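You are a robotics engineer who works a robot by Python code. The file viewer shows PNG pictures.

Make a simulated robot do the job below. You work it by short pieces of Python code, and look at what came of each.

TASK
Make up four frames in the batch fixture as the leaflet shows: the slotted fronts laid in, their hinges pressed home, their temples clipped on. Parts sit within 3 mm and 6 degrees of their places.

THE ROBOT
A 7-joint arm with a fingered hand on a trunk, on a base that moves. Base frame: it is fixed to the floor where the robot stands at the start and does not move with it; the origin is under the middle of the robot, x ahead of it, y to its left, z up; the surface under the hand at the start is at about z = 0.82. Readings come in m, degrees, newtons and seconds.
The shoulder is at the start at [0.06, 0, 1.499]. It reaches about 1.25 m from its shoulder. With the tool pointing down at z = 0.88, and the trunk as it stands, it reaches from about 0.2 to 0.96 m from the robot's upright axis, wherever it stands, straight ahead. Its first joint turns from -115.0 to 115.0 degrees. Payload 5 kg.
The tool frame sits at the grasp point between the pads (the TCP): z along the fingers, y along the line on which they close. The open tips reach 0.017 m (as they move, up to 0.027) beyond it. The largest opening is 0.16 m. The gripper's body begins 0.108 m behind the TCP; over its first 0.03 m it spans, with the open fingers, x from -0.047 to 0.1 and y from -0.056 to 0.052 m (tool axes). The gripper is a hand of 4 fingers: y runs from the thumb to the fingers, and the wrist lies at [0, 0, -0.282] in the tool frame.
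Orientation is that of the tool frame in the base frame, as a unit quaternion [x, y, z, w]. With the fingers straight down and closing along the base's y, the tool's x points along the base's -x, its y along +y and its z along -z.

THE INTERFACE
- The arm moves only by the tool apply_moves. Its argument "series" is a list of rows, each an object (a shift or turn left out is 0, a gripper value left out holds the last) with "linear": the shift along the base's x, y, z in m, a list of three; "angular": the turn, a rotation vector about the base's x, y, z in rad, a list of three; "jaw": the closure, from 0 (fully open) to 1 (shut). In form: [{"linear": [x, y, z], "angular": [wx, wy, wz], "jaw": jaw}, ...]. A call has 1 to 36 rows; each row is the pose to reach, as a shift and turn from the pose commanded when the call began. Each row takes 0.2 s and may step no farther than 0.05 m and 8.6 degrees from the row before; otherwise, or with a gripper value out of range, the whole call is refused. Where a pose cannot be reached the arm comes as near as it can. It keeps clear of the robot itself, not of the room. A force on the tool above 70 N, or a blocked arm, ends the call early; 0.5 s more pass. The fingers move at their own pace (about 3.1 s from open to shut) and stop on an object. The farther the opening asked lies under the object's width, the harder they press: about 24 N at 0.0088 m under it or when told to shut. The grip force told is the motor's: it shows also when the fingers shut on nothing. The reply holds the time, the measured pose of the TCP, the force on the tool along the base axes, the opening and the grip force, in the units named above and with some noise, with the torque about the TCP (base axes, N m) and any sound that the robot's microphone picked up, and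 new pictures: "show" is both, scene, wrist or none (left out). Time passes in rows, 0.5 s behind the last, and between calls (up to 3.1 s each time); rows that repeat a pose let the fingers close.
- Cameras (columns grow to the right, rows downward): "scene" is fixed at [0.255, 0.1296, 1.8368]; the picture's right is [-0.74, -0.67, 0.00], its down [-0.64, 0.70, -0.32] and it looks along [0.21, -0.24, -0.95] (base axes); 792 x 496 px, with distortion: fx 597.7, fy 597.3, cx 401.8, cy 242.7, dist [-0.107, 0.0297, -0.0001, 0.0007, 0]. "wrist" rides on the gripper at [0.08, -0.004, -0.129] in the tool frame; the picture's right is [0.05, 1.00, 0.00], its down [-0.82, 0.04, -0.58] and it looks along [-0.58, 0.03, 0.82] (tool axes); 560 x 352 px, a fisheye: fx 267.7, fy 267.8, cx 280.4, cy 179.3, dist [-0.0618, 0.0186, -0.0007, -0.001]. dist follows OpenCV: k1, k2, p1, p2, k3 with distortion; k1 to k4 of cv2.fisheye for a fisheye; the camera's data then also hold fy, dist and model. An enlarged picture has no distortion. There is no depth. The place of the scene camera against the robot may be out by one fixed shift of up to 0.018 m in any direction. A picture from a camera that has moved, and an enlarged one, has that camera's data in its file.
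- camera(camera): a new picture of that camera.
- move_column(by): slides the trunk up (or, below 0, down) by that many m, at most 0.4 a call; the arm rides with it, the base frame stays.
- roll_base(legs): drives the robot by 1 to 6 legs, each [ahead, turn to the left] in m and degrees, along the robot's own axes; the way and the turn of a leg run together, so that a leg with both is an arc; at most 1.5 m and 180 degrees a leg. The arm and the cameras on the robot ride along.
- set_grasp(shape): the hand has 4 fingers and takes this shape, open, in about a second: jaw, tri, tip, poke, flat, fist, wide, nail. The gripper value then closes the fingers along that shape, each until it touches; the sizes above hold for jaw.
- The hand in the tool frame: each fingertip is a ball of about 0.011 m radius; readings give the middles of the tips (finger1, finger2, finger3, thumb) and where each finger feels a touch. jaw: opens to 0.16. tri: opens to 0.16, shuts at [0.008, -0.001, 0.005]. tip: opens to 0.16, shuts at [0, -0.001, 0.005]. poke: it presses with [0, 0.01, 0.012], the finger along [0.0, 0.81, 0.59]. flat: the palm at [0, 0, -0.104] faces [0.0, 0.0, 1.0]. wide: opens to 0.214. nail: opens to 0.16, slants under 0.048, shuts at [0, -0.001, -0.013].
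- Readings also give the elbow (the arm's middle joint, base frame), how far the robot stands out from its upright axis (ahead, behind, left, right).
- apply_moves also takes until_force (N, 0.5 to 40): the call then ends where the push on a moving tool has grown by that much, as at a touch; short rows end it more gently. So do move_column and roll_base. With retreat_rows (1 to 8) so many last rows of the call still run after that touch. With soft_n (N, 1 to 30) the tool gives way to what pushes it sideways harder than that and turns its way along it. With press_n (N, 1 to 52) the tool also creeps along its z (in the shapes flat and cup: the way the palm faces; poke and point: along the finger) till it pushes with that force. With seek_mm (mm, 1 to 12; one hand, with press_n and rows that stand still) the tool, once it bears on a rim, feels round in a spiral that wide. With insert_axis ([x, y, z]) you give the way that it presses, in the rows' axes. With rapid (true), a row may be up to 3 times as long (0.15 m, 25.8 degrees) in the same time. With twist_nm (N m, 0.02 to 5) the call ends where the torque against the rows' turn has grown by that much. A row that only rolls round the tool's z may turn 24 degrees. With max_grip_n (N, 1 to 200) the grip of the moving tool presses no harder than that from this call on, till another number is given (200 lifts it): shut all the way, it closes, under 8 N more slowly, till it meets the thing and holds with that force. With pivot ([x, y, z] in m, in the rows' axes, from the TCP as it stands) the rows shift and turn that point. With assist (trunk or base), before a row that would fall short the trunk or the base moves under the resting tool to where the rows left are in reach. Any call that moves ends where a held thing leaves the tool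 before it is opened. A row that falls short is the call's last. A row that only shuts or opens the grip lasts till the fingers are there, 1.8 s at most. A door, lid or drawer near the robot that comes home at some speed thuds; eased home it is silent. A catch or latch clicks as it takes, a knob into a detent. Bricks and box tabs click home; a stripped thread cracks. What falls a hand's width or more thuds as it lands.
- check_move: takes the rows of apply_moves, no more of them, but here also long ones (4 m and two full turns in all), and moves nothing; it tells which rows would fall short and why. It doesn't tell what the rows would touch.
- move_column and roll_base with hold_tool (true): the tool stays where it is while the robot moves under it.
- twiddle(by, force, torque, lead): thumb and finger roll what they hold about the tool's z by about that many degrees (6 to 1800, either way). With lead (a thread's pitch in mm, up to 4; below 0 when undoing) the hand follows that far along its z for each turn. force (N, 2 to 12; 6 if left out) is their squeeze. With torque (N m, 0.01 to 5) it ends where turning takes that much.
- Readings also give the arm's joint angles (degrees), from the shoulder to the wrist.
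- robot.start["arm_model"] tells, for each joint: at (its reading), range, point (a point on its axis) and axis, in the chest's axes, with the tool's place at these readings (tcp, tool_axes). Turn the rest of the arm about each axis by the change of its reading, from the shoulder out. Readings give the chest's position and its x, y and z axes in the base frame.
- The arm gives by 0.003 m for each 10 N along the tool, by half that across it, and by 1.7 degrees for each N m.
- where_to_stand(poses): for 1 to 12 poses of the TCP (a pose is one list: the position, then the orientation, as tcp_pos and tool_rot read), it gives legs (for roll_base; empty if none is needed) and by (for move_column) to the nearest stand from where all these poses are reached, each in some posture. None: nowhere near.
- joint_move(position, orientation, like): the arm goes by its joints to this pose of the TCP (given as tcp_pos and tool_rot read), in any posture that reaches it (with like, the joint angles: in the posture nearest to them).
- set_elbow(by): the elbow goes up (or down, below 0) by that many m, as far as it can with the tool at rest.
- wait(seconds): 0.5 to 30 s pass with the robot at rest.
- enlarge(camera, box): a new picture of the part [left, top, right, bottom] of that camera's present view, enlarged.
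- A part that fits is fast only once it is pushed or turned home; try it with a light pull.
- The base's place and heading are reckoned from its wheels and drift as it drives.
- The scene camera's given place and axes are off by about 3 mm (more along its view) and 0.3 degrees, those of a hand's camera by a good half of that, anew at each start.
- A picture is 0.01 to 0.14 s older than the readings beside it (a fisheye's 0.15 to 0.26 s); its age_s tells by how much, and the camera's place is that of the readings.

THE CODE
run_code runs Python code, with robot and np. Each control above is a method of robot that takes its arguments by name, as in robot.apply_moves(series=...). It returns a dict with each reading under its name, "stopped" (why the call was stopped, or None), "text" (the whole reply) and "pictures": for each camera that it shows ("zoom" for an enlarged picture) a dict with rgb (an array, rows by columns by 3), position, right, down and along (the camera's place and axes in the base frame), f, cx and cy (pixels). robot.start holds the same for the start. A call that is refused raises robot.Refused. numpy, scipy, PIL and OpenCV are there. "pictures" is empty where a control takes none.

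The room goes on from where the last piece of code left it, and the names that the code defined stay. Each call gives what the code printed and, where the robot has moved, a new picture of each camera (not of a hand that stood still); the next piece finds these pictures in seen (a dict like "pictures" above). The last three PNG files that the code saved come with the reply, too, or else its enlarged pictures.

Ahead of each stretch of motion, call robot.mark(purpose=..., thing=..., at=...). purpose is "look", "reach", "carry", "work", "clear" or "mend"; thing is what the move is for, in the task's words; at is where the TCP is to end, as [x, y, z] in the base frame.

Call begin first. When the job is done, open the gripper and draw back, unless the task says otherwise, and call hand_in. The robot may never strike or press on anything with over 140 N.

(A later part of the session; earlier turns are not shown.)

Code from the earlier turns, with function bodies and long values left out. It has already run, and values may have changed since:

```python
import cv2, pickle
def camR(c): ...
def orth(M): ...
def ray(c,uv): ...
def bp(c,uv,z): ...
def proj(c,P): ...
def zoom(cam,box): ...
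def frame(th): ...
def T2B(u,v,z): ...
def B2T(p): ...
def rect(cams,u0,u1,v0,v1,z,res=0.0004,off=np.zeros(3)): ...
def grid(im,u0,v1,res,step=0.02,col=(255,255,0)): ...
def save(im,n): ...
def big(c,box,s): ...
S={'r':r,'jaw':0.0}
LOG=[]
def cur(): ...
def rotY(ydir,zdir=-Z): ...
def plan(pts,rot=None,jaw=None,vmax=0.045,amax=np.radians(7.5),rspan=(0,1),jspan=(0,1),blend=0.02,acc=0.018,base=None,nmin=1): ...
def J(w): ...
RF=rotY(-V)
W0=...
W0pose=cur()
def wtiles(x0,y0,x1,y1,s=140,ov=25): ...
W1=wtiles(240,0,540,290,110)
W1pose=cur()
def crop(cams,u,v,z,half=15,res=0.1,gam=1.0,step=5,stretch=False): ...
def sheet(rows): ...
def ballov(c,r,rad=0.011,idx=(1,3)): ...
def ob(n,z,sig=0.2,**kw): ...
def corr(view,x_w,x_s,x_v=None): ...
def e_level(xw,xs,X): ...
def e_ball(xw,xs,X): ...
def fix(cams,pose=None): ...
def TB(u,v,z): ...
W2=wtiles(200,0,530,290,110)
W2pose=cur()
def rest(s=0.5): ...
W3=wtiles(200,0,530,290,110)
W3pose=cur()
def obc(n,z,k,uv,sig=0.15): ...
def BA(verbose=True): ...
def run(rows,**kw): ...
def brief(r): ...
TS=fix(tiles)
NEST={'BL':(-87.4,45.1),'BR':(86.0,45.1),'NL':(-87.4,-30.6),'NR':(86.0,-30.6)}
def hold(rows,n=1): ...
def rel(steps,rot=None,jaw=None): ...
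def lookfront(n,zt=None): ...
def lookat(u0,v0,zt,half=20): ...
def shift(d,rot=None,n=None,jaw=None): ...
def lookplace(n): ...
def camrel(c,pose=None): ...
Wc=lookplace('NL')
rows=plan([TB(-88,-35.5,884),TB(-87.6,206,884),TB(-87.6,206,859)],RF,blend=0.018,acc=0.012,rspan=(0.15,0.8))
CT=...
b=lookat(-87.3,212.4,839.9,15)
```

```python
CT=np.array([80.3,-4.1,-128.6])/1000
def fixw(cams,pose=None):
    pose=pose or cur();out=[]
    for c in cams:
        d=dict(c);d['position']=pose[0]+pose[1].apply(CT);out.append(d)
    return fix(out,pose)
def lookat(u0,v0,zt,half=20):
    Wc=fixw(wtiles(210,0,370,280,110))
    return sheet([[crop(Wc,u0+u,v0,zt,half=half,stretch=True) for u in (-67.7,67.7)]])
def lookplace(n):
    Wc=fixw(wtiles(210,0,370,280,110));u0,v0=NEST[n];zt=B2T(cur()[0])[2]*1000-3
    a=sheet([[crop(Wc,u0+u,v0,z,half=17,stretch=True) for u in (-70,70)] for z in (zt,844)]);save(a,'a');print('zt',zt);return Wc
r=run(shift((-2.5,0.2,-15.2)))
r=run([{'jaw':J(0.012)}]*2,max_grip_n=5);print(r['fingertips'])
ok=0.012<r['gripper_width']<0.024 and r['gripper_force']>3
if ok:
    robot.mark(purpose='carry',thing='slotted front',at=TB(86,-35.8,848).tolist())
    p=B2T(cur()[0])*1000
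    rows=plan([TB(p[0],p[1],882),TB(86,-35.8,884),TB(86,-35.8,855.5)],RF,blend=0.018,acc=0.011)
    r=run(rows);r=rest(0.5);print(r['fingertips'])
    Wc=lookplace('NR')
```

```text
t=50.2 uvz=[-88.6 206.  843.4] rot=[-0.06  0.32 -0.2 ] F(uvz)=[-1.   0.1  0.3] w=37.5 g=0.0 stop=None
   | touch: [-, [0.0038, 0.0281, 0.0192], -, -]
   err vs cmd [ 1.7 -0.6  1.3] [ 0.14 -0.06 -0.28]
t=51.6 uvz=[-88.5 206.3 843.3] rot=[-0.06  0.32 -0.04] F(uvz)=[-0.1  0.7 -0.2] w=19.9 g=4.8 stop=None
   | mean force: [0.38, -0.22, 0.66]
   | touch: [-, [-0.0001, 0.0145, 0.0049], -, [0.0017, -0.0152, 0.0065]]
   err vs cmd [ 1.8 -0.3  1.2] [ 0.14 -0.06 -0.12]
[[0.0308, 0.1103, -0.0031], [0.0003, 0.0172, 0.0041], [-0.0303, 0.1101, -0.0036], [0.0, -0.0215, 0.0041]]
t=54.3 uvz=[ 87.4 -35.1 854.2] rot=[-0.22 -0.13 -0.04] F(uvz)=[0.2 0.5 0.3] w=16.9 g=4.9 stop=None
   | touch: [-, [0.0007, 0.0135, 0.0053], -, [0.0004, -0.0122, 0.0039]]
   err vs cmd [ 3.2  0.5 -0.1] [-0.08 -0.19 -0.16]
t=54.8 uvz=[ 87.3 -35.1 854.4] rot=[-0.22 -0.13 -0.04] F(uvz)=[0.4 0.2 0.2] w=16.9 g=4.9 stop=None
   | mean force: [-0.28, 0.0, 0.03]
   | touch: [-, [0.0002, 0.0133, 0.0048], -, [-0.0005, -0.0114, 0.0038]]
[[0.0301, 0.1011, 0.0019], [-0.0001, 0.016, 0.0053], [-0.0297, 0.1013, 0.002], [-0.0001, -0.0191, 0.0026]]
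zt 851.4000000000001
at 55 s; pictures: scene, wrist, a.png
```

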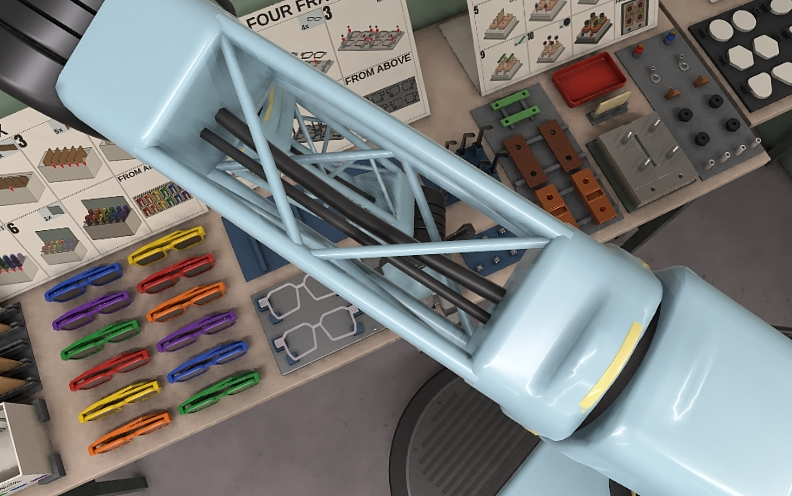

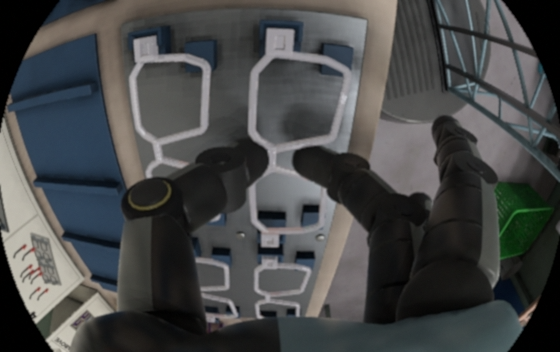

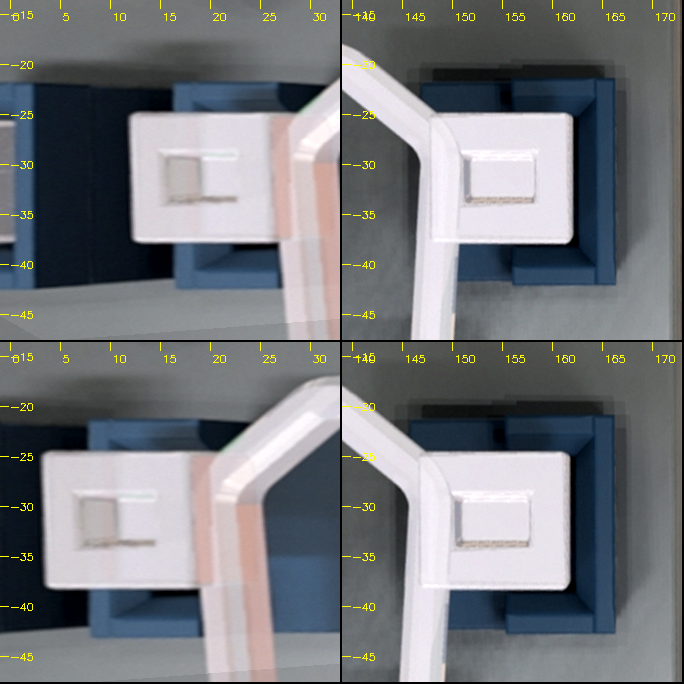

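```python
r=run(rel([(0,-0.4,-2),(0,-0.5,-4.5),(0,-0.5,-6.2),(0,-0.5,-7.3)]),until_force=3.5)
r=rest(0.5)
Wc=lookplace('NR')
```

```text
t=56.4 uvz=[ 85.6 -34.7 848.2] rot=[-0.22 -0.13 -0.04] F(uvz)=[ 1.3 -0.1  0.4] w=17.0 g=4.8 stop=stopped in row 4: the force on the tool changed by as much as was asked; the commanded pose now lies on the row's line, as far along as the tool got
   | touch: [-, [-0.0008, 0.0135, 0.0054], -, [-0.0012, -0.0126, 0.005]]
   | stopped in row 4: the force on the tool changed by as much as was asked; the commanded pose now lies on the row's line, as far along as the tool got
t=56.9 uvz=[ 85.6 -34.7 848.2] rot=[-0.22 -0.13 -0.04] F(uvz)=[ 0.9 -0.5  0.4] w=17.0 g=4.6 stop=None
   | mean force: [-0.47, -0.64, 0.24]
   | touch: [-, [-0.0011, 0.0129, 0.0055], -, [-0.001, -0.0125, 0.0051]]
zt 845.1999999999999
at 57 s; pictures: scene, wrist, a.png
```

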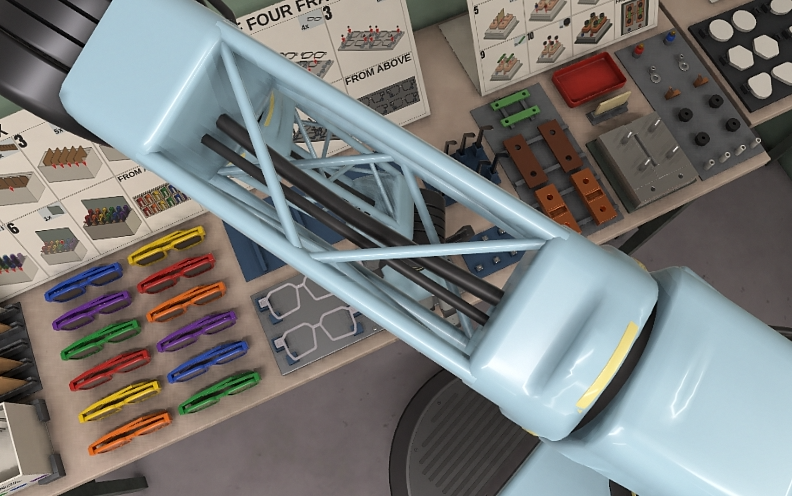

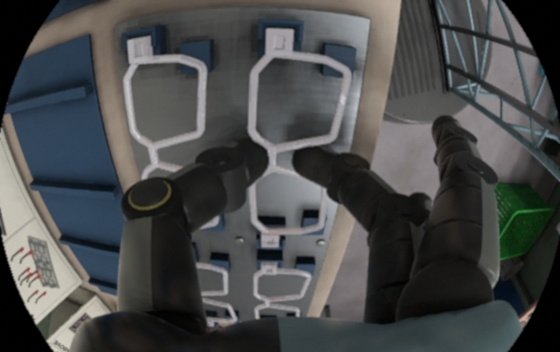

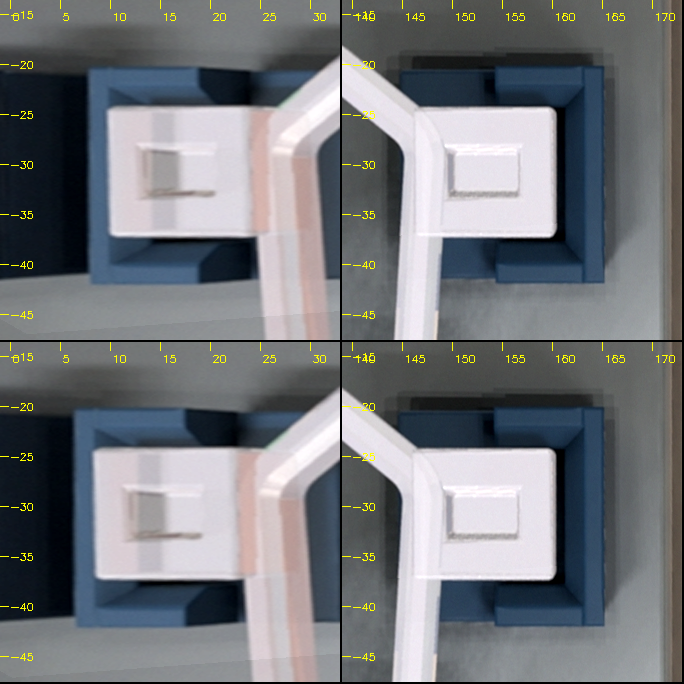

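```python
robot.mark(purpose='clear',thing='slotted front',at=TB(85.6,-34.7,880).tolist())
r=run(rel([(0,0,0.3)]*2,jaw=J(0.036)))
fe=[208,242,276,310]
a=sheet([[crop(TS,u,v,833.5,half=12,res=0.08,gam=0.8) for u in fe] for v in (-9,-53)]);save(a,'a')
Wc=fixw(wtiles(210,0,370,280,110));u0,v0=NEST['NR']
save(sheet([[crop(Wc,u0+u,v0,844,half=17,stretch=True) for u in (-70,70)]]),'b')
```

```text
t=59.4 uvz=[ 85.3 -34.5 848.6] rot=[-0.22 -0.13 -0.04] F(uvz)=[-0.4  0.5  2.4] w=34.9 g=0.0 stop=None
   | touch: [-, [-0.0018, 0.0281, 0.0194], -, [-0.0012, -0.0354, 0.0187]]
   err vs cmd [-0.3  0.2  0.1] [ 0.  0. -0.]
at 59 s; pictures: scene, wrist, a.png, b.png
```

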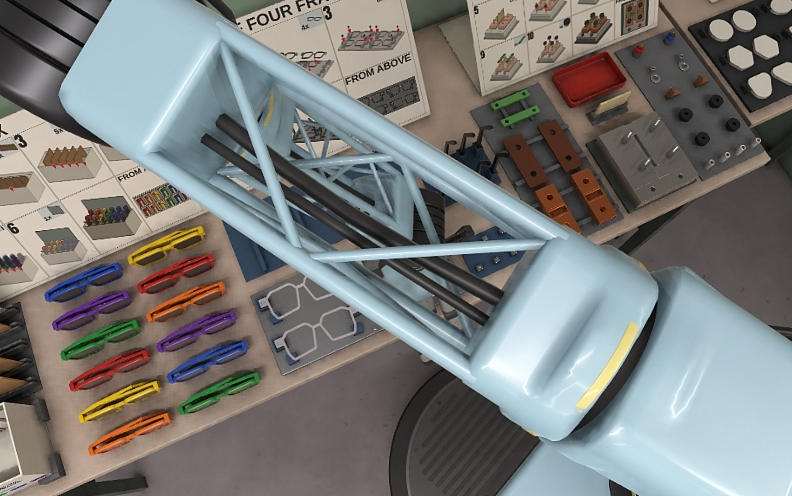

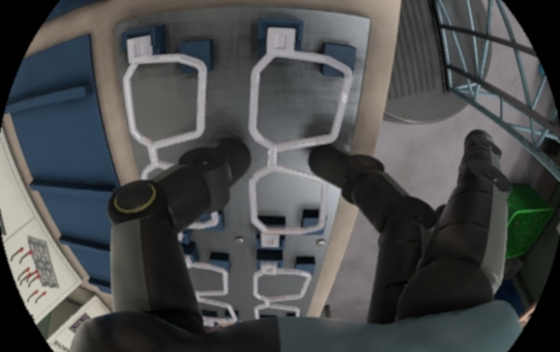

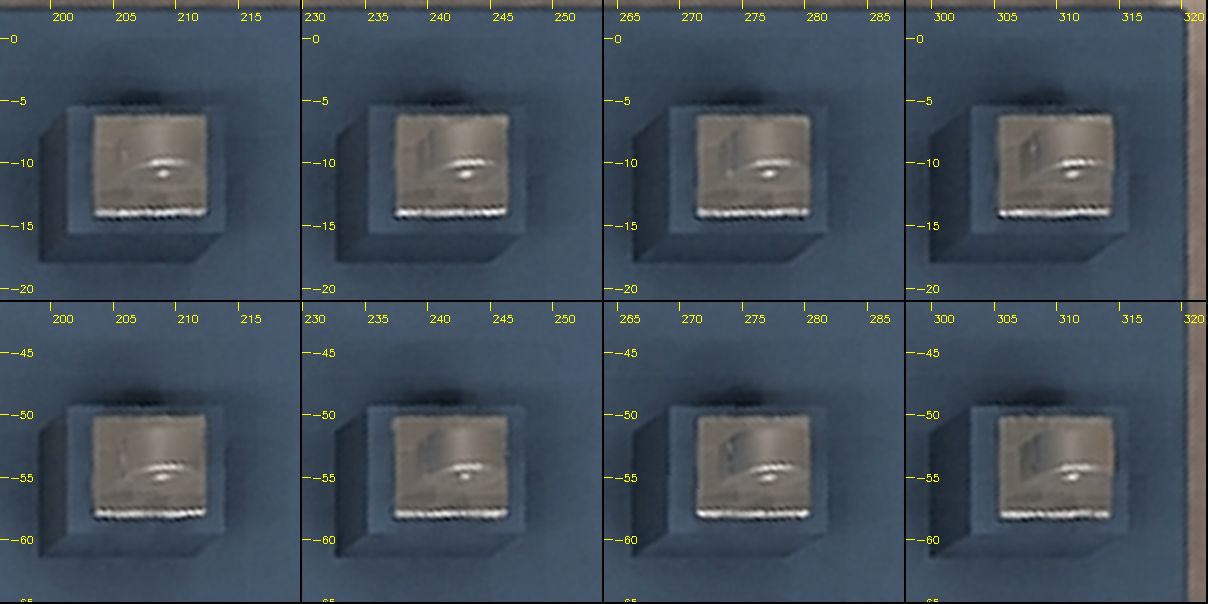

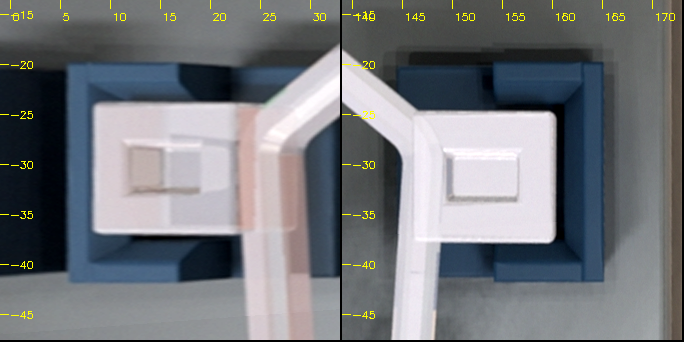

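```python
HINGE={(i,j):(u,v) for i,u in enumerate([208.0,242.0,275.9,309.9]) for j,v in enumerate([-54.1,-10.1])}
r=run(plan([TB(85.6,-34.7,872),TB(115,-40,890)],RF,blend=0.012,acc=0.012))
robot.mark(purpose='reach',thing='hinge',at=TB(208,-54.5,836).tolist())
r=robot.set_grasp(shape='nail');S['r']=r;S['jaw']=0.;brief(r);print(r['fingertips'])
rows=plan([TB(208,-54.5,890),TB(208,-54.5,868)],RF,J(0.02),blend=0.02,vmax=0.012,acc=0.006,jspan=(0,0.05))
print(len(rows))
r=run(rows);r=rest(1.0);print(r['fingertips'])
z1=zoom('wrist',[200,100,360,240]);save(ballov(z1,S['r']),'a')
```

```text
t=60.7 uvz=[114.6 -38.5 889.4] rot=[-0.06  0.32 -0.04] F(uvz)=[-0.6  0.1  0.4] w=35.9 g=0.1 stop=None
   err vs cmd [-0.7  1.7 -0.5] [-0.06  0.32 -0.04]
t=61.6 uvz=[114.3 -38.6 889.3] rot=[ 0.1   0.35 -0.13] F(uvz)=[ 0.3 -0.2 -0.4] w=159.6 g=0.0 stop=None
[[0.0296, 0.1243, -0.0139], [-0.0003, 0.0864, 0.0087], [-0.0303, 0.1244, -0.0142], [0.0003, -0.0894, 0.006]]
11
t=64.4 uvz=[206.9 -59.3 868.8] rot=[ 0.22 -0.29  0.12] F(uvz)=[-0.4 -0.5 -0.1] w=26.8 g=0.0 stop=None
   err vs cmd [-2.2 -3.2  0.2] [ 0.32  0.06 -0.01]
t=65.4 uvz=[206.9 -59.3 868.9] rot=[ 0.22 -0.29  0.12] F(uvz)=[-0.4 -1.2  0.1] w=20.7 g=0.0 stop=None
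   | mean force: [-0.17, -0.04, 0.24]
[[0.0296, 0.1243, -0.0139], [-0.0007, 0.0213, -0.0125], [-0.03, 0.1241, -0.0136], [0.0003, -0.023, -0.0137]]
at 65 s; pictures: scene, wrist, a.png
```

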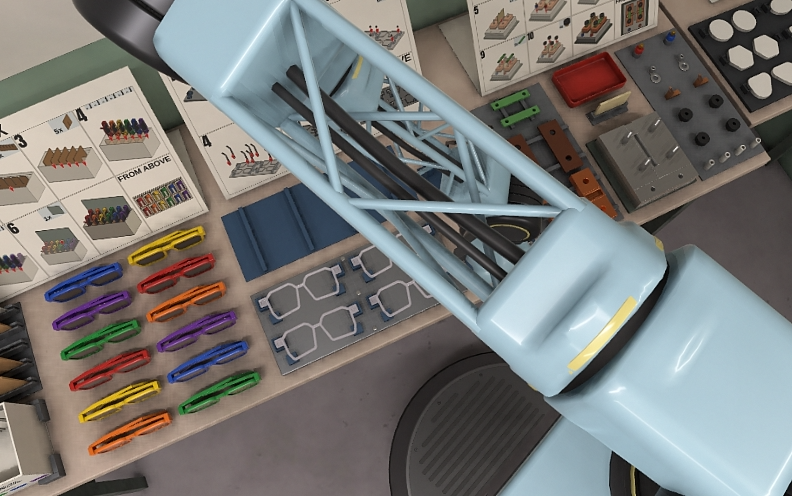

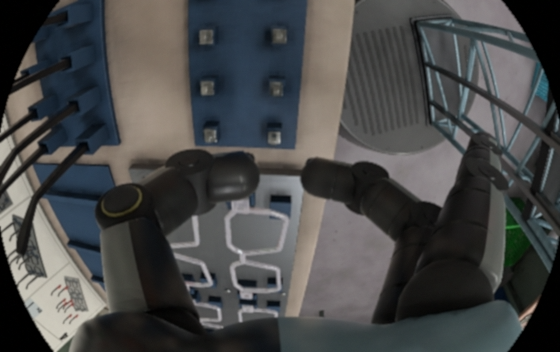

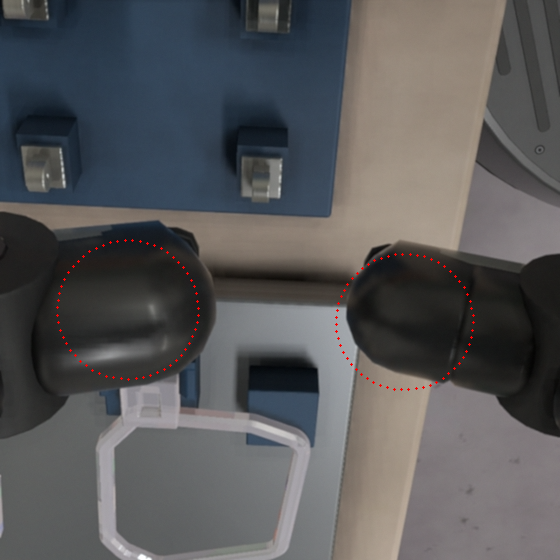

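```python
def st(im,g=0.8):
    lo,hi=np.percentile(im,0.5),np.percentile(im,99.8);return (np.clip((im.astype(float)-lo)/(hi-lo),0,1)**g*255).astype(np.uint8)
a=zoom('wrist',[256,116,294,154]);b=zoom('wrist',[191,114,229,152]);save(np.hstack([st(a['rgb']),st(b['rgb'])]),'a')
a2=zoom('wrist',[220,135,270,185]);b2=zoom('wrist',[290,140,340,190]);save(np.hstack([st(a2['rgb'],0.5),st(b2['rgb'],0.5)]),'b')
a3=zoom('wrist',[188,68,226,106]);b3=zoom('wrist',[260,16,298,54]);save(np.hstack([st(a3['rgb']),st(b3['rgb'])]),'c')
print(camrel(a),S['r']['joint angles'])
HV=dict(pose=cur(),c=[a,b,a2,b2,a3,b3])
```

```text
(array([  80.88,   -2.67, -127.39]), array([-0.5765,  0.029 ,  0.8166]), array([ 4.990e-02,  9.988e-01, -2.000e-04])) [-3.4, 83.3, -26.4, 131.0, -41.2, -41.5, -124.2]
at 65 s; pictures: a.png, b.png, c.png
```

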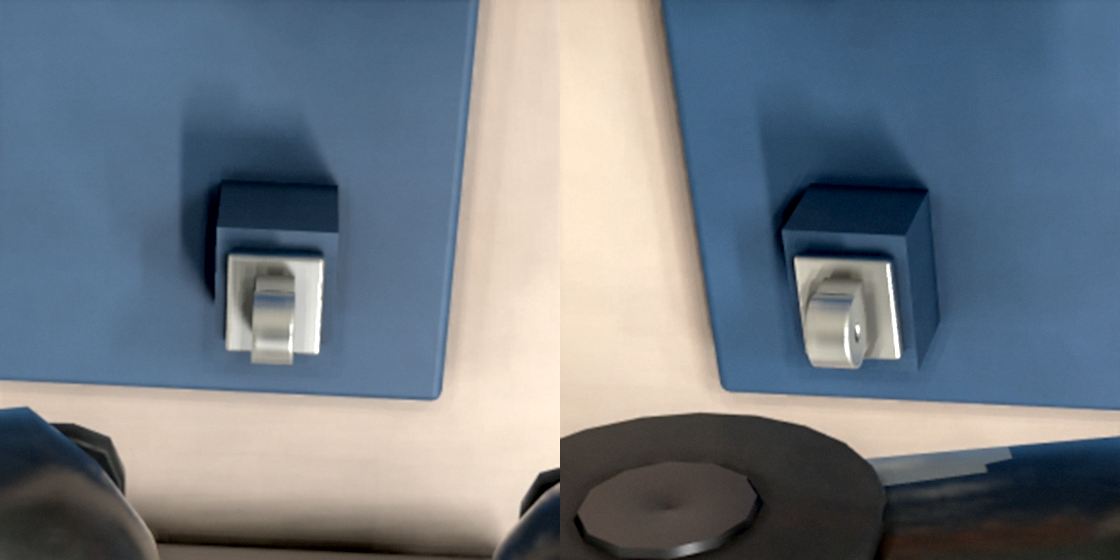

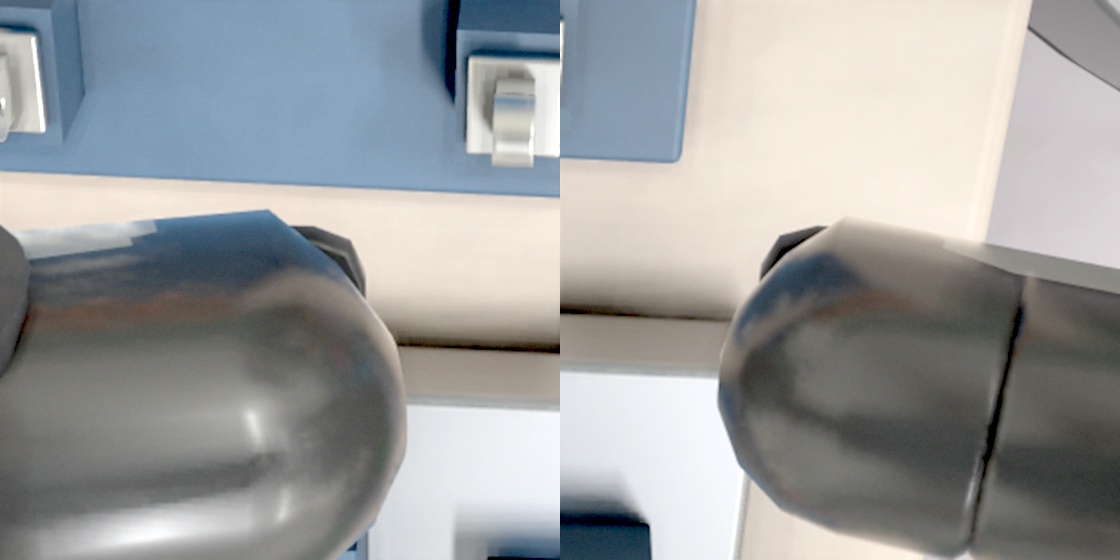

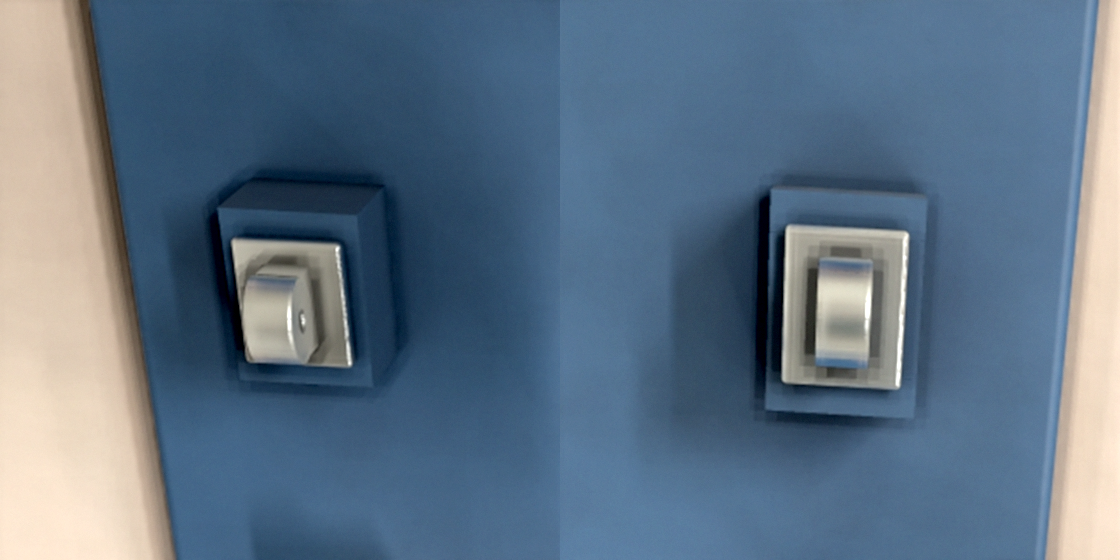

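```python
cs=fixw(HV['c'],HV['pose'])
def tool_at(c,uv,zt,pose):
    p,Rt=pose;o=Rt.inv().apply(c['position']-p);d=Rt.inv().apply(ray(c,uv));t=(zt/1000-o[2])/d[:,2];return ((o+d*t[:,None])*1000).round(1)
for zt in (-3,-1): 
    print('thumb nail',tool_at(cs[2],[(366,290),(352,240),(325,226)],zt,HV['pose']).tolist())
    print('finger nail',tool_at(cs[3],[(200,278),(218,238),(250,226)],zt,HV['pose']).tolist())
print('ball fronts',tool_at(cs[2],[(407,400)],-13.5,HV['pose']),tool_at(cs[3],[(158,400)],-13,HV['pose']))
for z in (832,834): print('post top',z,(B2T(bp(cs[0],[(217,228),(338,232)],z/1000))*1000).round(2).tolist(),'plate',(B2T(bp(cs[0],[(228,254),(325,257),(226,351),(321,354)],z/1000))*1000).round(2).tolist())
print('post base',(B2T(bp(cs[0],[(220,181),(338,185)],0.823))*1000).round(2).tolist())
for z in (834,837,840): print('knuckle',z,(B2T(bp(cs[0],[(256,277),(293,278),(252,362),(292,364)],z/1000))*1000).round(2).tolist(), (B2T(bp(cs[5],[(258,260),(311,260),(256,365),(309,367)],z/1000))*1000).round(2).tolist(),'pin',(B2T(bp(cs[1],[(297,331)],z/1000))*1000).round(2).tolist())
print('plate3',(B2T(bp(cs[5],[(226,225),(350,230),(221,385),(341,390)],0.834))*1000).round(2).tolist(),'plate2',(B2T(bp(cs[1],[(234,257),(332,260),(341,358)],0.834))*1000).round(2).tolist())
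print(B2T(cs[0]['position'])*1000)
```

```text
thumb nail [[3.4, -14.2, -3.0], [7.4, -15.1, -3.0], [8.4, -16.9, -3.0]]
finger nail [[2.5, 13.7, -3.0], [5.9, 14.6, -3.0], [6.9, 16.7, -3.0]]
thumb nail [[2.2, -14.3, -1.0], [6.2, -15.3, -1.0], [7.3, -17.2, -1.0]]
finger nail [[1.3, 14.0, -1.0], [4.7, 14.9, -1.0], [5.8, 17.0, -1.0]]
ball fronts [[  1.5 -10.6 -13.5]] [[ -1.1  10.4 -13. ]]
post top 832 [[212.17, -49.7, 832.0], [212.37, -60.01, 832.0]] plate [[209.82, -50.7, 832.0], [210.0, -59.03, 832.0], [200.52, -50.77, 832.0], [200.68, -59.17, 832.0]]
post top 834 [[213.07, -49.77, 834.0], [213.26, -59.96, 834.0]] plate [[210.75, -50.75, 834.0], [210.92, -58.98, 834.0], [201.56, -50.82, 834.0], [201.72, -59.13, 834.0]]
post base [[212.62, -49.54, 823.0], [212.82, -60.0, 823.0]]
knuckle 834 [[208.75, -53.2, 834.0], [208.83, -56.36, 834.0], [200.61, -53.13, 834.0], [200.6, -56.64, 834.0]] [[277.91, -52.97, 834.0], [278.1, -56.48, 834.0], [271.84, -53.09, 834.0], [271.91, -56.71, 834.0]] pin [[204.1, -10.74, 834.0]]
knuckle 837 [[210.18, -53.24, 837.0], [210.25, -56.34, 837.0], [202.18, -53.17, 837.0], [202.18, -56.62, 837.0]] [[278.07, -53.01, 837.0], [278.25, -56.47, 837.0], [272.11, -53.14, 837.0], [272.18, -56.68, 837.0]] pin [[205.61, -11.56, 837.0]]
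knuckle 840 [[211.6, -53.28, 840.0], [211.68, -56.33, 840.0], [203.76, -53.21, 840.0], [203.75, -56.6, 840.0]] [[278.22, -53.06, 840.0], [278.4, -56.45, 840.0], [272.38, -53.18, 840.0], [272.45, -56.66, 840.0]] pin [[207.12, -12.38, 840.0]]
plate3 [[279.75, -50.78, 834.0], [279.91, -58.96, 834.0], [270.52, -50.75, 834.0], [270.66, -58.97, 834.0]] plate2 [[210.71, -6.13, 834.0], [210.89, -14.36, 834.0], [201.71, -14.3, 834.0]]
[286.50181997 -55.47373691 997.52661695]
at 65 s; pictures: none, as the robot has not moved
```

```python
r=run(shift((-0.7,4.25,-22),jaw=J(0.004)));r=rest(1.0);print(r['fingertips'])
def hcrop(u,v,z,half=12,res=0.04,box=None,g=0.8):
    P=TB(u,v,z);c=seen_w();q=proj(c,P)[0];s=int(half*2.6)+6
    cz=fixw([zoom('wrist',[q[0]-s,q[1]-s,q[0]+s,q[1]+s])]);S['cz']=cz
    return crop(cz,u,v,z,half=half,res=res,stretch=True,gam=g,step=2)
def seen_w():
    return fixw([robot.camera(camera='wrist')['pictures']['wrist']])[0]
a=hcrop(206.4,-55,834.5);zt=B2T(cur()[0])[2]*1000;b=hcrop(206.4,-55,zt+1.5);save(np.hstack([a,b]),'a')
a=hcrop(309.0,-55,834.5);b=hcrop(206.4,-11,834.5);save(np.hstack([a,b]),'b')
```

```text
t=66.8 uvz=[207.8 -53.2 846.4] rot=[ 0.22 -0.29  0.12] F(uvz)=[-0.1  0.5 -0.4] w=4.9 g=0.2 stop=None
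   err vs cmd [-0.6 -1.4 -0.2] [ 0.32  0.06 -0.01]
t=67.8 uvz=[207.7 -53.1 846.3] rot=[ 0.22 -0.29  0.12] F(uvz)=[-0.1 -0.6 -0.1] w=4.4 g=0.1 stop=None
   | mean force: [0.07, 0.09, -0.05]
[[0.0305, 0.1236, -0.0142], [0.0002, 0.0126, -0.012], [-0.0304, 0.1242, -0.0148], [0.0005, -0.0157, -0.0146]]
Traceback (most recent call last):
  File "code49", line 10, in <module>
    a=hcrop(309.0,-55,834.5);b=hcrop(206.4,-11,834.5);save(np.hstack([a,b]),'b')
  File "code49", line 5, in hcrop
    cz=fixw([zoom('wrist',[q[0]-s,q[1]-s,q[0]+s,q[1]+s])]);S['cz']=cz
             ~~~~^^^^^^^^^^^^^^^^^^^^^^^^^^^^^^^^^^^^^^^
  File "code6", line 3, in zoom
    return robot.enlarge(camera=cam,box=[int(b) for b in box])['pictures']['zoom']
           ~~~~~~~~~~~~~^^^^^^^^^^^^^^^^^^^^^^^^^^^^^^^^^^^^^^
Refused: -55 is not a number from 0 to 352
at 68 s; pictures: scene, wrist, a.png
```

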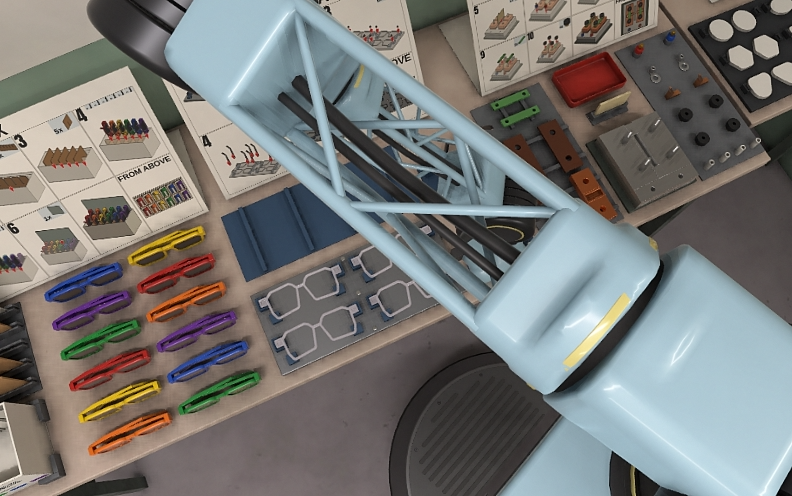

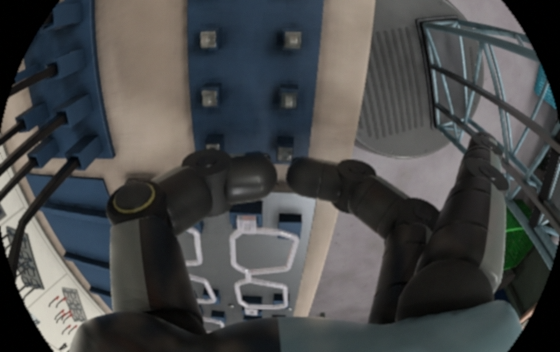

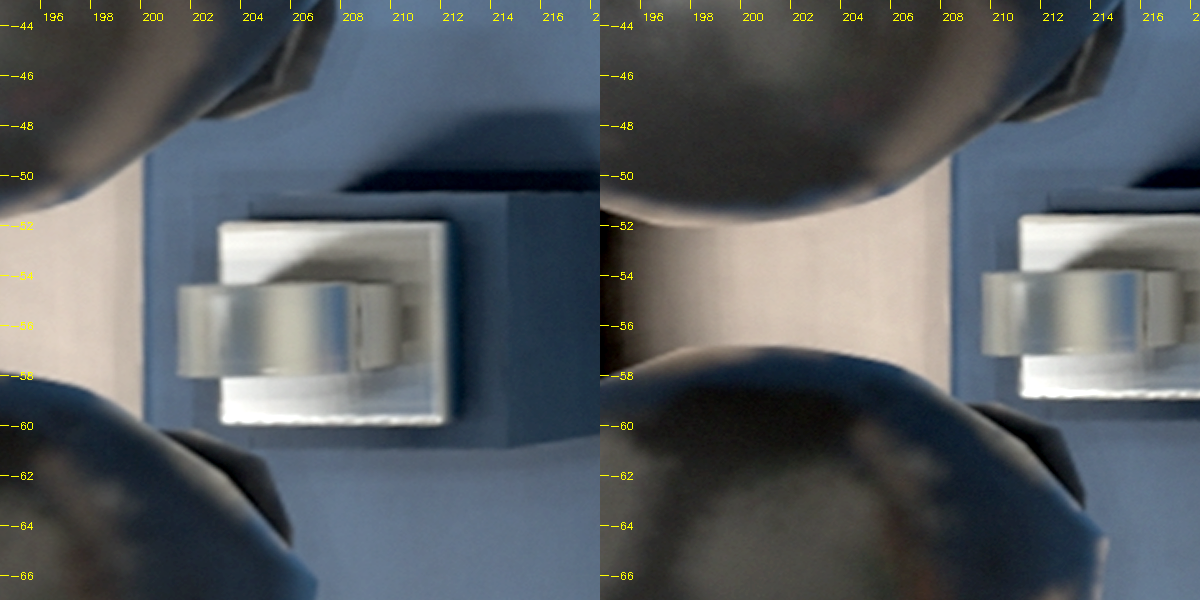

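```python
ims=[hcrop(u,v,834.5,half=8,res=0.04) for u,v in [(276,-56),(276,-12),(242,-12)]];save(np.hstack(ims),'a')
```

```text
at 68 s; pictures: a.png
```

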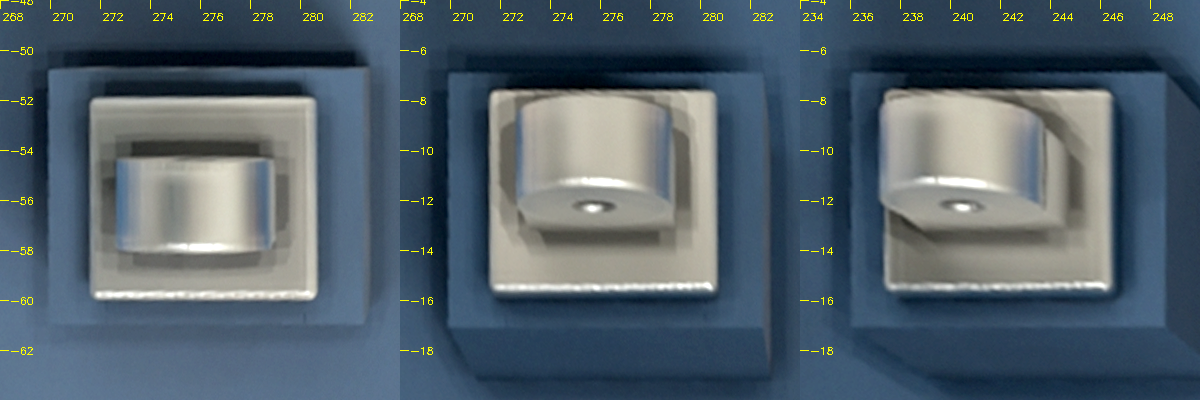

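```python
r=run(shift((0.4,-2.4,-8.3),n=3,jaw=J(0.0028)));r=rest(0.8);print(r['fingertips'])
zt=B2T(cur()[0])[2]*1000
ims=[hcrop(208,-55.5,835.3,half=10,res=0.05),hcrop(210,-55.5,zt+1.5,half=10,res=0.05),hcrop(242,-12,835.3,half=10,res=0.05)];save(np.hstack(ims),'a')
```

```text
t=68.9 uvz=[207.7 -56.9 839.5] rot=[ 0.22 -0.29  0.12] F(uvz)=[0.5 0.6 0. ] w=0.1 g=5.4 stop=None
   err vs cmd [-1.  -2.7  1.2] [ 0.32  0.06 -0.01]
t=69.7 uvz=[207.8 -56.9 839.5] rot=[ 0.22 -0.29  0.12] F(uvz)=[-0.4  1.3 -0.5] w=0.1 g=4.9 stop=None
   | mean force: [0.49, -0.11, 0.28]
   | touch: [-, [0.0, 0.0005, -0.0034], -, [0.0001, -0.0017, -0.0027]]
[[0.0299, 0.1039, 0.0001], [0.0004, 0.0073, -0.0121], [-0.0299, 0.1038, -0.0006], [0.0011, -0.0108, -0.0138]]
at 70 s; pictures: scene, wrist, a.png
```

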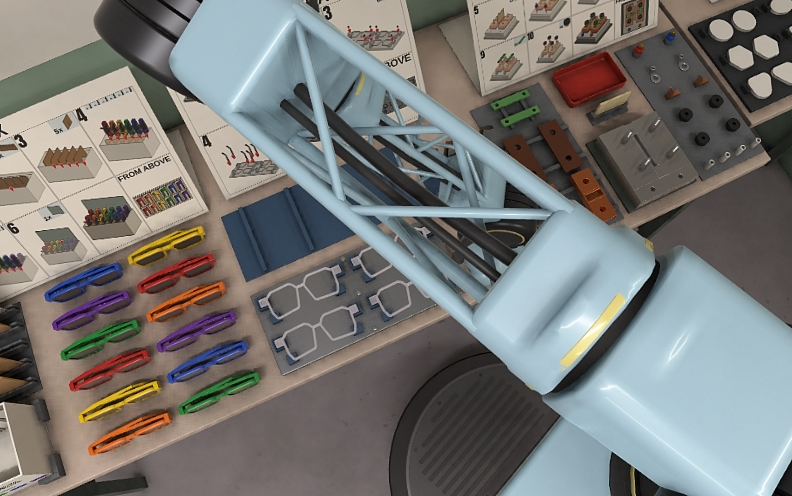

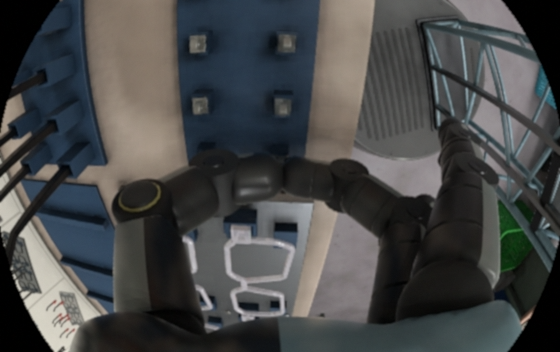

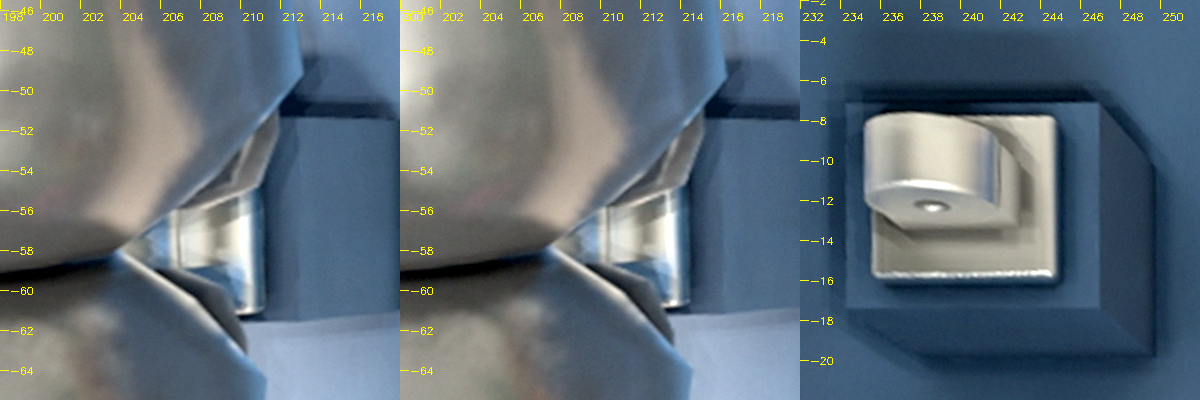

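```python
r=run([{'jaw':J(0.009)}]);print(r['fingertips'])
r=run(shift((-1.0,0.6,-6.0),n=3),until_force=3);r=rest(0.6);print(r['fingertips'])
zt=B2T(cur()[0])[2]*1000
ims=[hcrop(208,-55.5,835.3,half=10,res=0.05),hcrop(242,-55.5,835.3,half=10,res=0.05),hcrop(242,-12,835.3,half=10,res=0.05)];save(np.hstack(ims),'a')
```

```text
t=71.3 uvz=[207.7 -57.  839.4] rot=[ 0.22 -0.29  0.12] F(uvz)=[ 0.2 -0.  -0.2] w=8.6 g=0.1 stop=None
   | mean force: [0.12, 0.07, -0.11]
   err vs cmd [-1.  -2.8  1.1] [ 0.32  0.06 -0.01]
[[0.0294, 0.1226, -0.0114], [0.0, 0.0153, -0.0115], [-0.0299, 0.1219, -0.0121], [0.0005, -0.0175, -0.0139]]
t=72.3 uvz=[208.  -55.6 837.6] rot=[ 0.32 -0.35  0.12] F(uvz)=[1.  0.5 1.9] w=8.9 g=0.1 stop=stopped in row 3: the force on the tool changed by as much as was asked; the commanded pose now lies on the row's line, as far along as the tool got
   | touch: [-, -, -, [0.0007, -0.0438, -0.0084]]
   | stopped in row 3: the force on the tool changed by as much as was asked; the commanded pose now lies on the row's line, as far along as the tool got
t=72.9 uvz=[208.  -55.6 837.6] rot=[ 0.32 -0.35  0.12] F(uvz)=[0.2 0.1 1.6] w=8.9 g=0.0 stop=None
   | mean force: [-0.58, -0.3, 1.36]
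   | touch: [-, -, -, [0.0001, -0.0434, -0.0072]]
[[0.0295, 0.1251, -0.0148], [0.0, 0.0153, -0.0115], [-0.0295, 0.1253, -0.0151], [0.0005, -0.0175, -0.0139]]
at 73 s; pictures: scene, wrist, a.png
```

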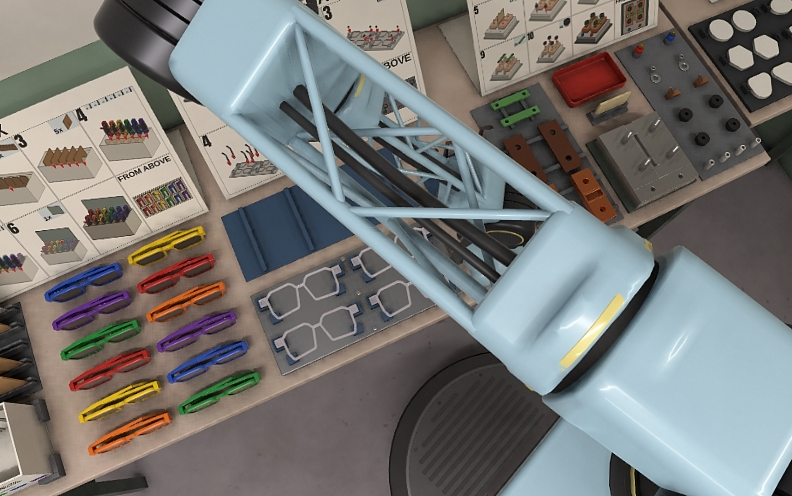

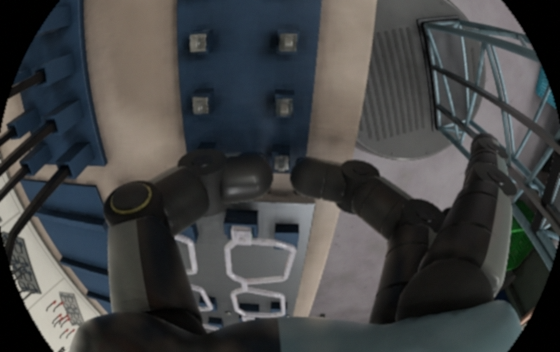

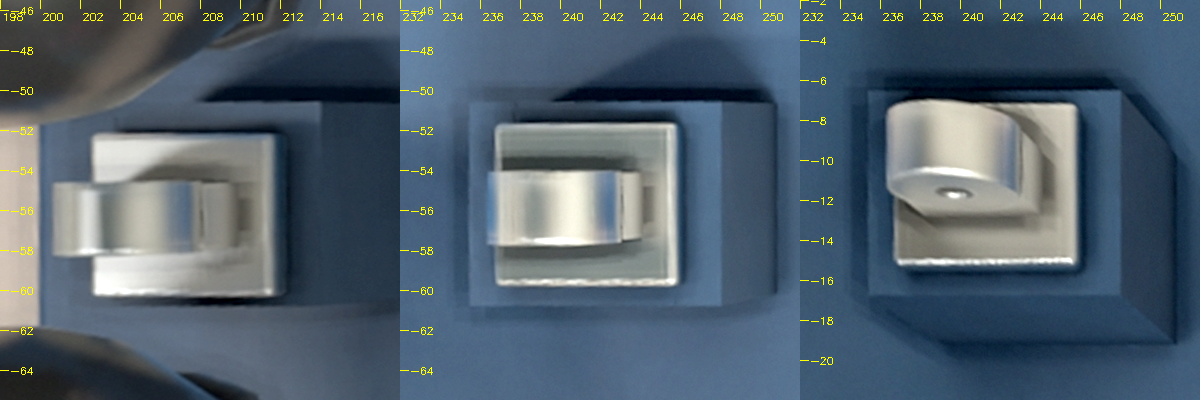

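```python
r=run(rel([(0,0,1.2)]*1)+rel([(0,0,1.2)]*2,jaw=1.0),max_grip_n=6);r=rest(0.5);print(r['fingertips'])
ims=[hcrop(208,-55.5,836,half=10,res=0.05),hcrop(242,-55.5,836,half=10,res=0.05),hcrop(242,-12,836,half=10,res=0.05)];save(np.hstack(ims),'a')
```

```text
t=74.2 uvz=[208.2 -56.  838. ] rot=[ 0.22 -0.29  0.12] F(uvz)=[0.5 0.3 0.2] w=0.0 g=5.7 stop=None
   | mean force: [0.13, -0.12, 0.01]
   | touch: [-, [0.0007, -0.0003, -0.0032], -, [0.0007, -0.0033, -0.0023]]
   err vs cmd [ 0.2 -0.5 -0.8] [-0.1   0.06 -0.  ]
t=74.7 uvz=[208.2 -56.  838.1] rot=[ 0.22 -0.29  0.12] F(uvz)=[0.3 0.1 0.4] w=0.0 g=6.1 stop=None
   | mean force: [-0.05, 0.28, 0.51]
   | touch: [-, [0.0003, -0.0001, -0.002], -, [0.0002, -0.003, -0.0021]]
[[0.0296, 0.1061, -0.0015], [0.0006, 0.009, -0.0114], [-0.0299, 0.1063, -0.0018], [-0.0001, -0.011, -0.0144]]
at 75 s; pictures: scene, wrist, a.png
```

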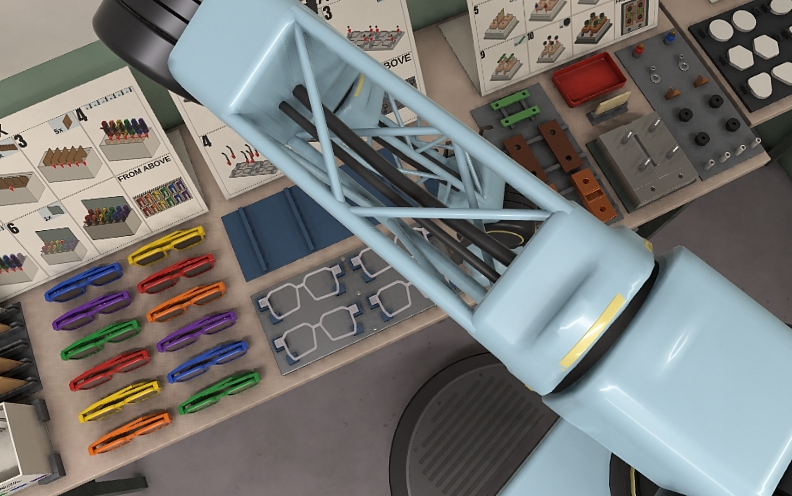

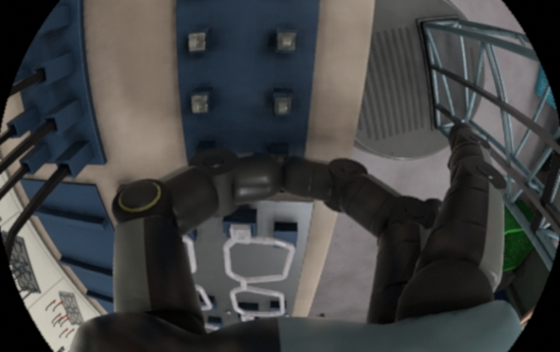

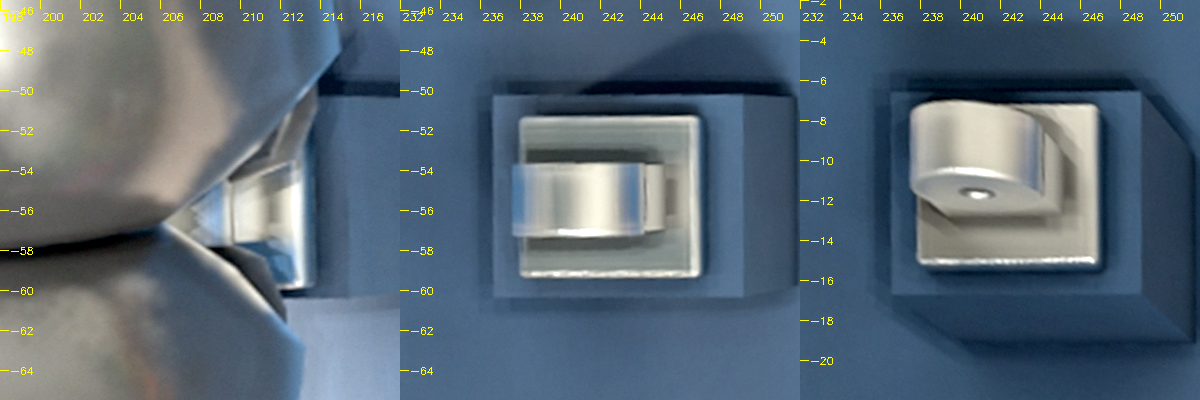

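```python
robot.mark(purpose='carry',thing='hinge',at=TB(153.7,-31.5,848).tolist())
r=run(rel([(0,0,3),(0,0,9),(0,0,17),(0,0,22)]));r=rest(0.5);print(r['fingertips'])
p=B2T(cur()[0])*1000
a=hcrop(p[0]+4,p[1],p[2]-2.1,half=9,res=0.03);z1=zoom('wrist',[262,135,312,185]);save(np.hstack([a,cv2.resize(st(z1['rgb']),(600,600))]),'a');print(p)
```

```text
t=76.0 uvz=[207.4 -54.7 860.6] rot=[ 0.22 -0.29  0.22] F(uvz)=[ 0.6 -0.6  0.5] w=0.0 g=6.1 stop=None
   | touch: [-, [0.0013, -0.0006, -0.0022], -, [0.0016, -0.0028, -0.0026]]
   err vs cmd [-0.6  0.8 -0.2] [-0.1   0.06  0.1 ]
t=76.5 uvz=[207.4 -54.9 860.4] rot=[ 0.22 -0.29  0.12] F(uvz)=[-1.2  0.5 -0.5] w=0.0 g=6.1 stop=None
   | mean force: [0.31, 0.14, 0.13]
   | touch: [-, [0.0012, -0.0004, -0.0016], -, [0.001, -0.0027, -0.0028]]
[[0.0303, 0.0948, 0.004], [0.0006, 0.009, -0.0114], [-0.0307, 0.0944, 0.0037], [-0.0001, -0.011, -0.0144]]
[207.39479708 -54.86062472 860.4       ]
at 76 s; pictures: scene, wrist, a.png
```

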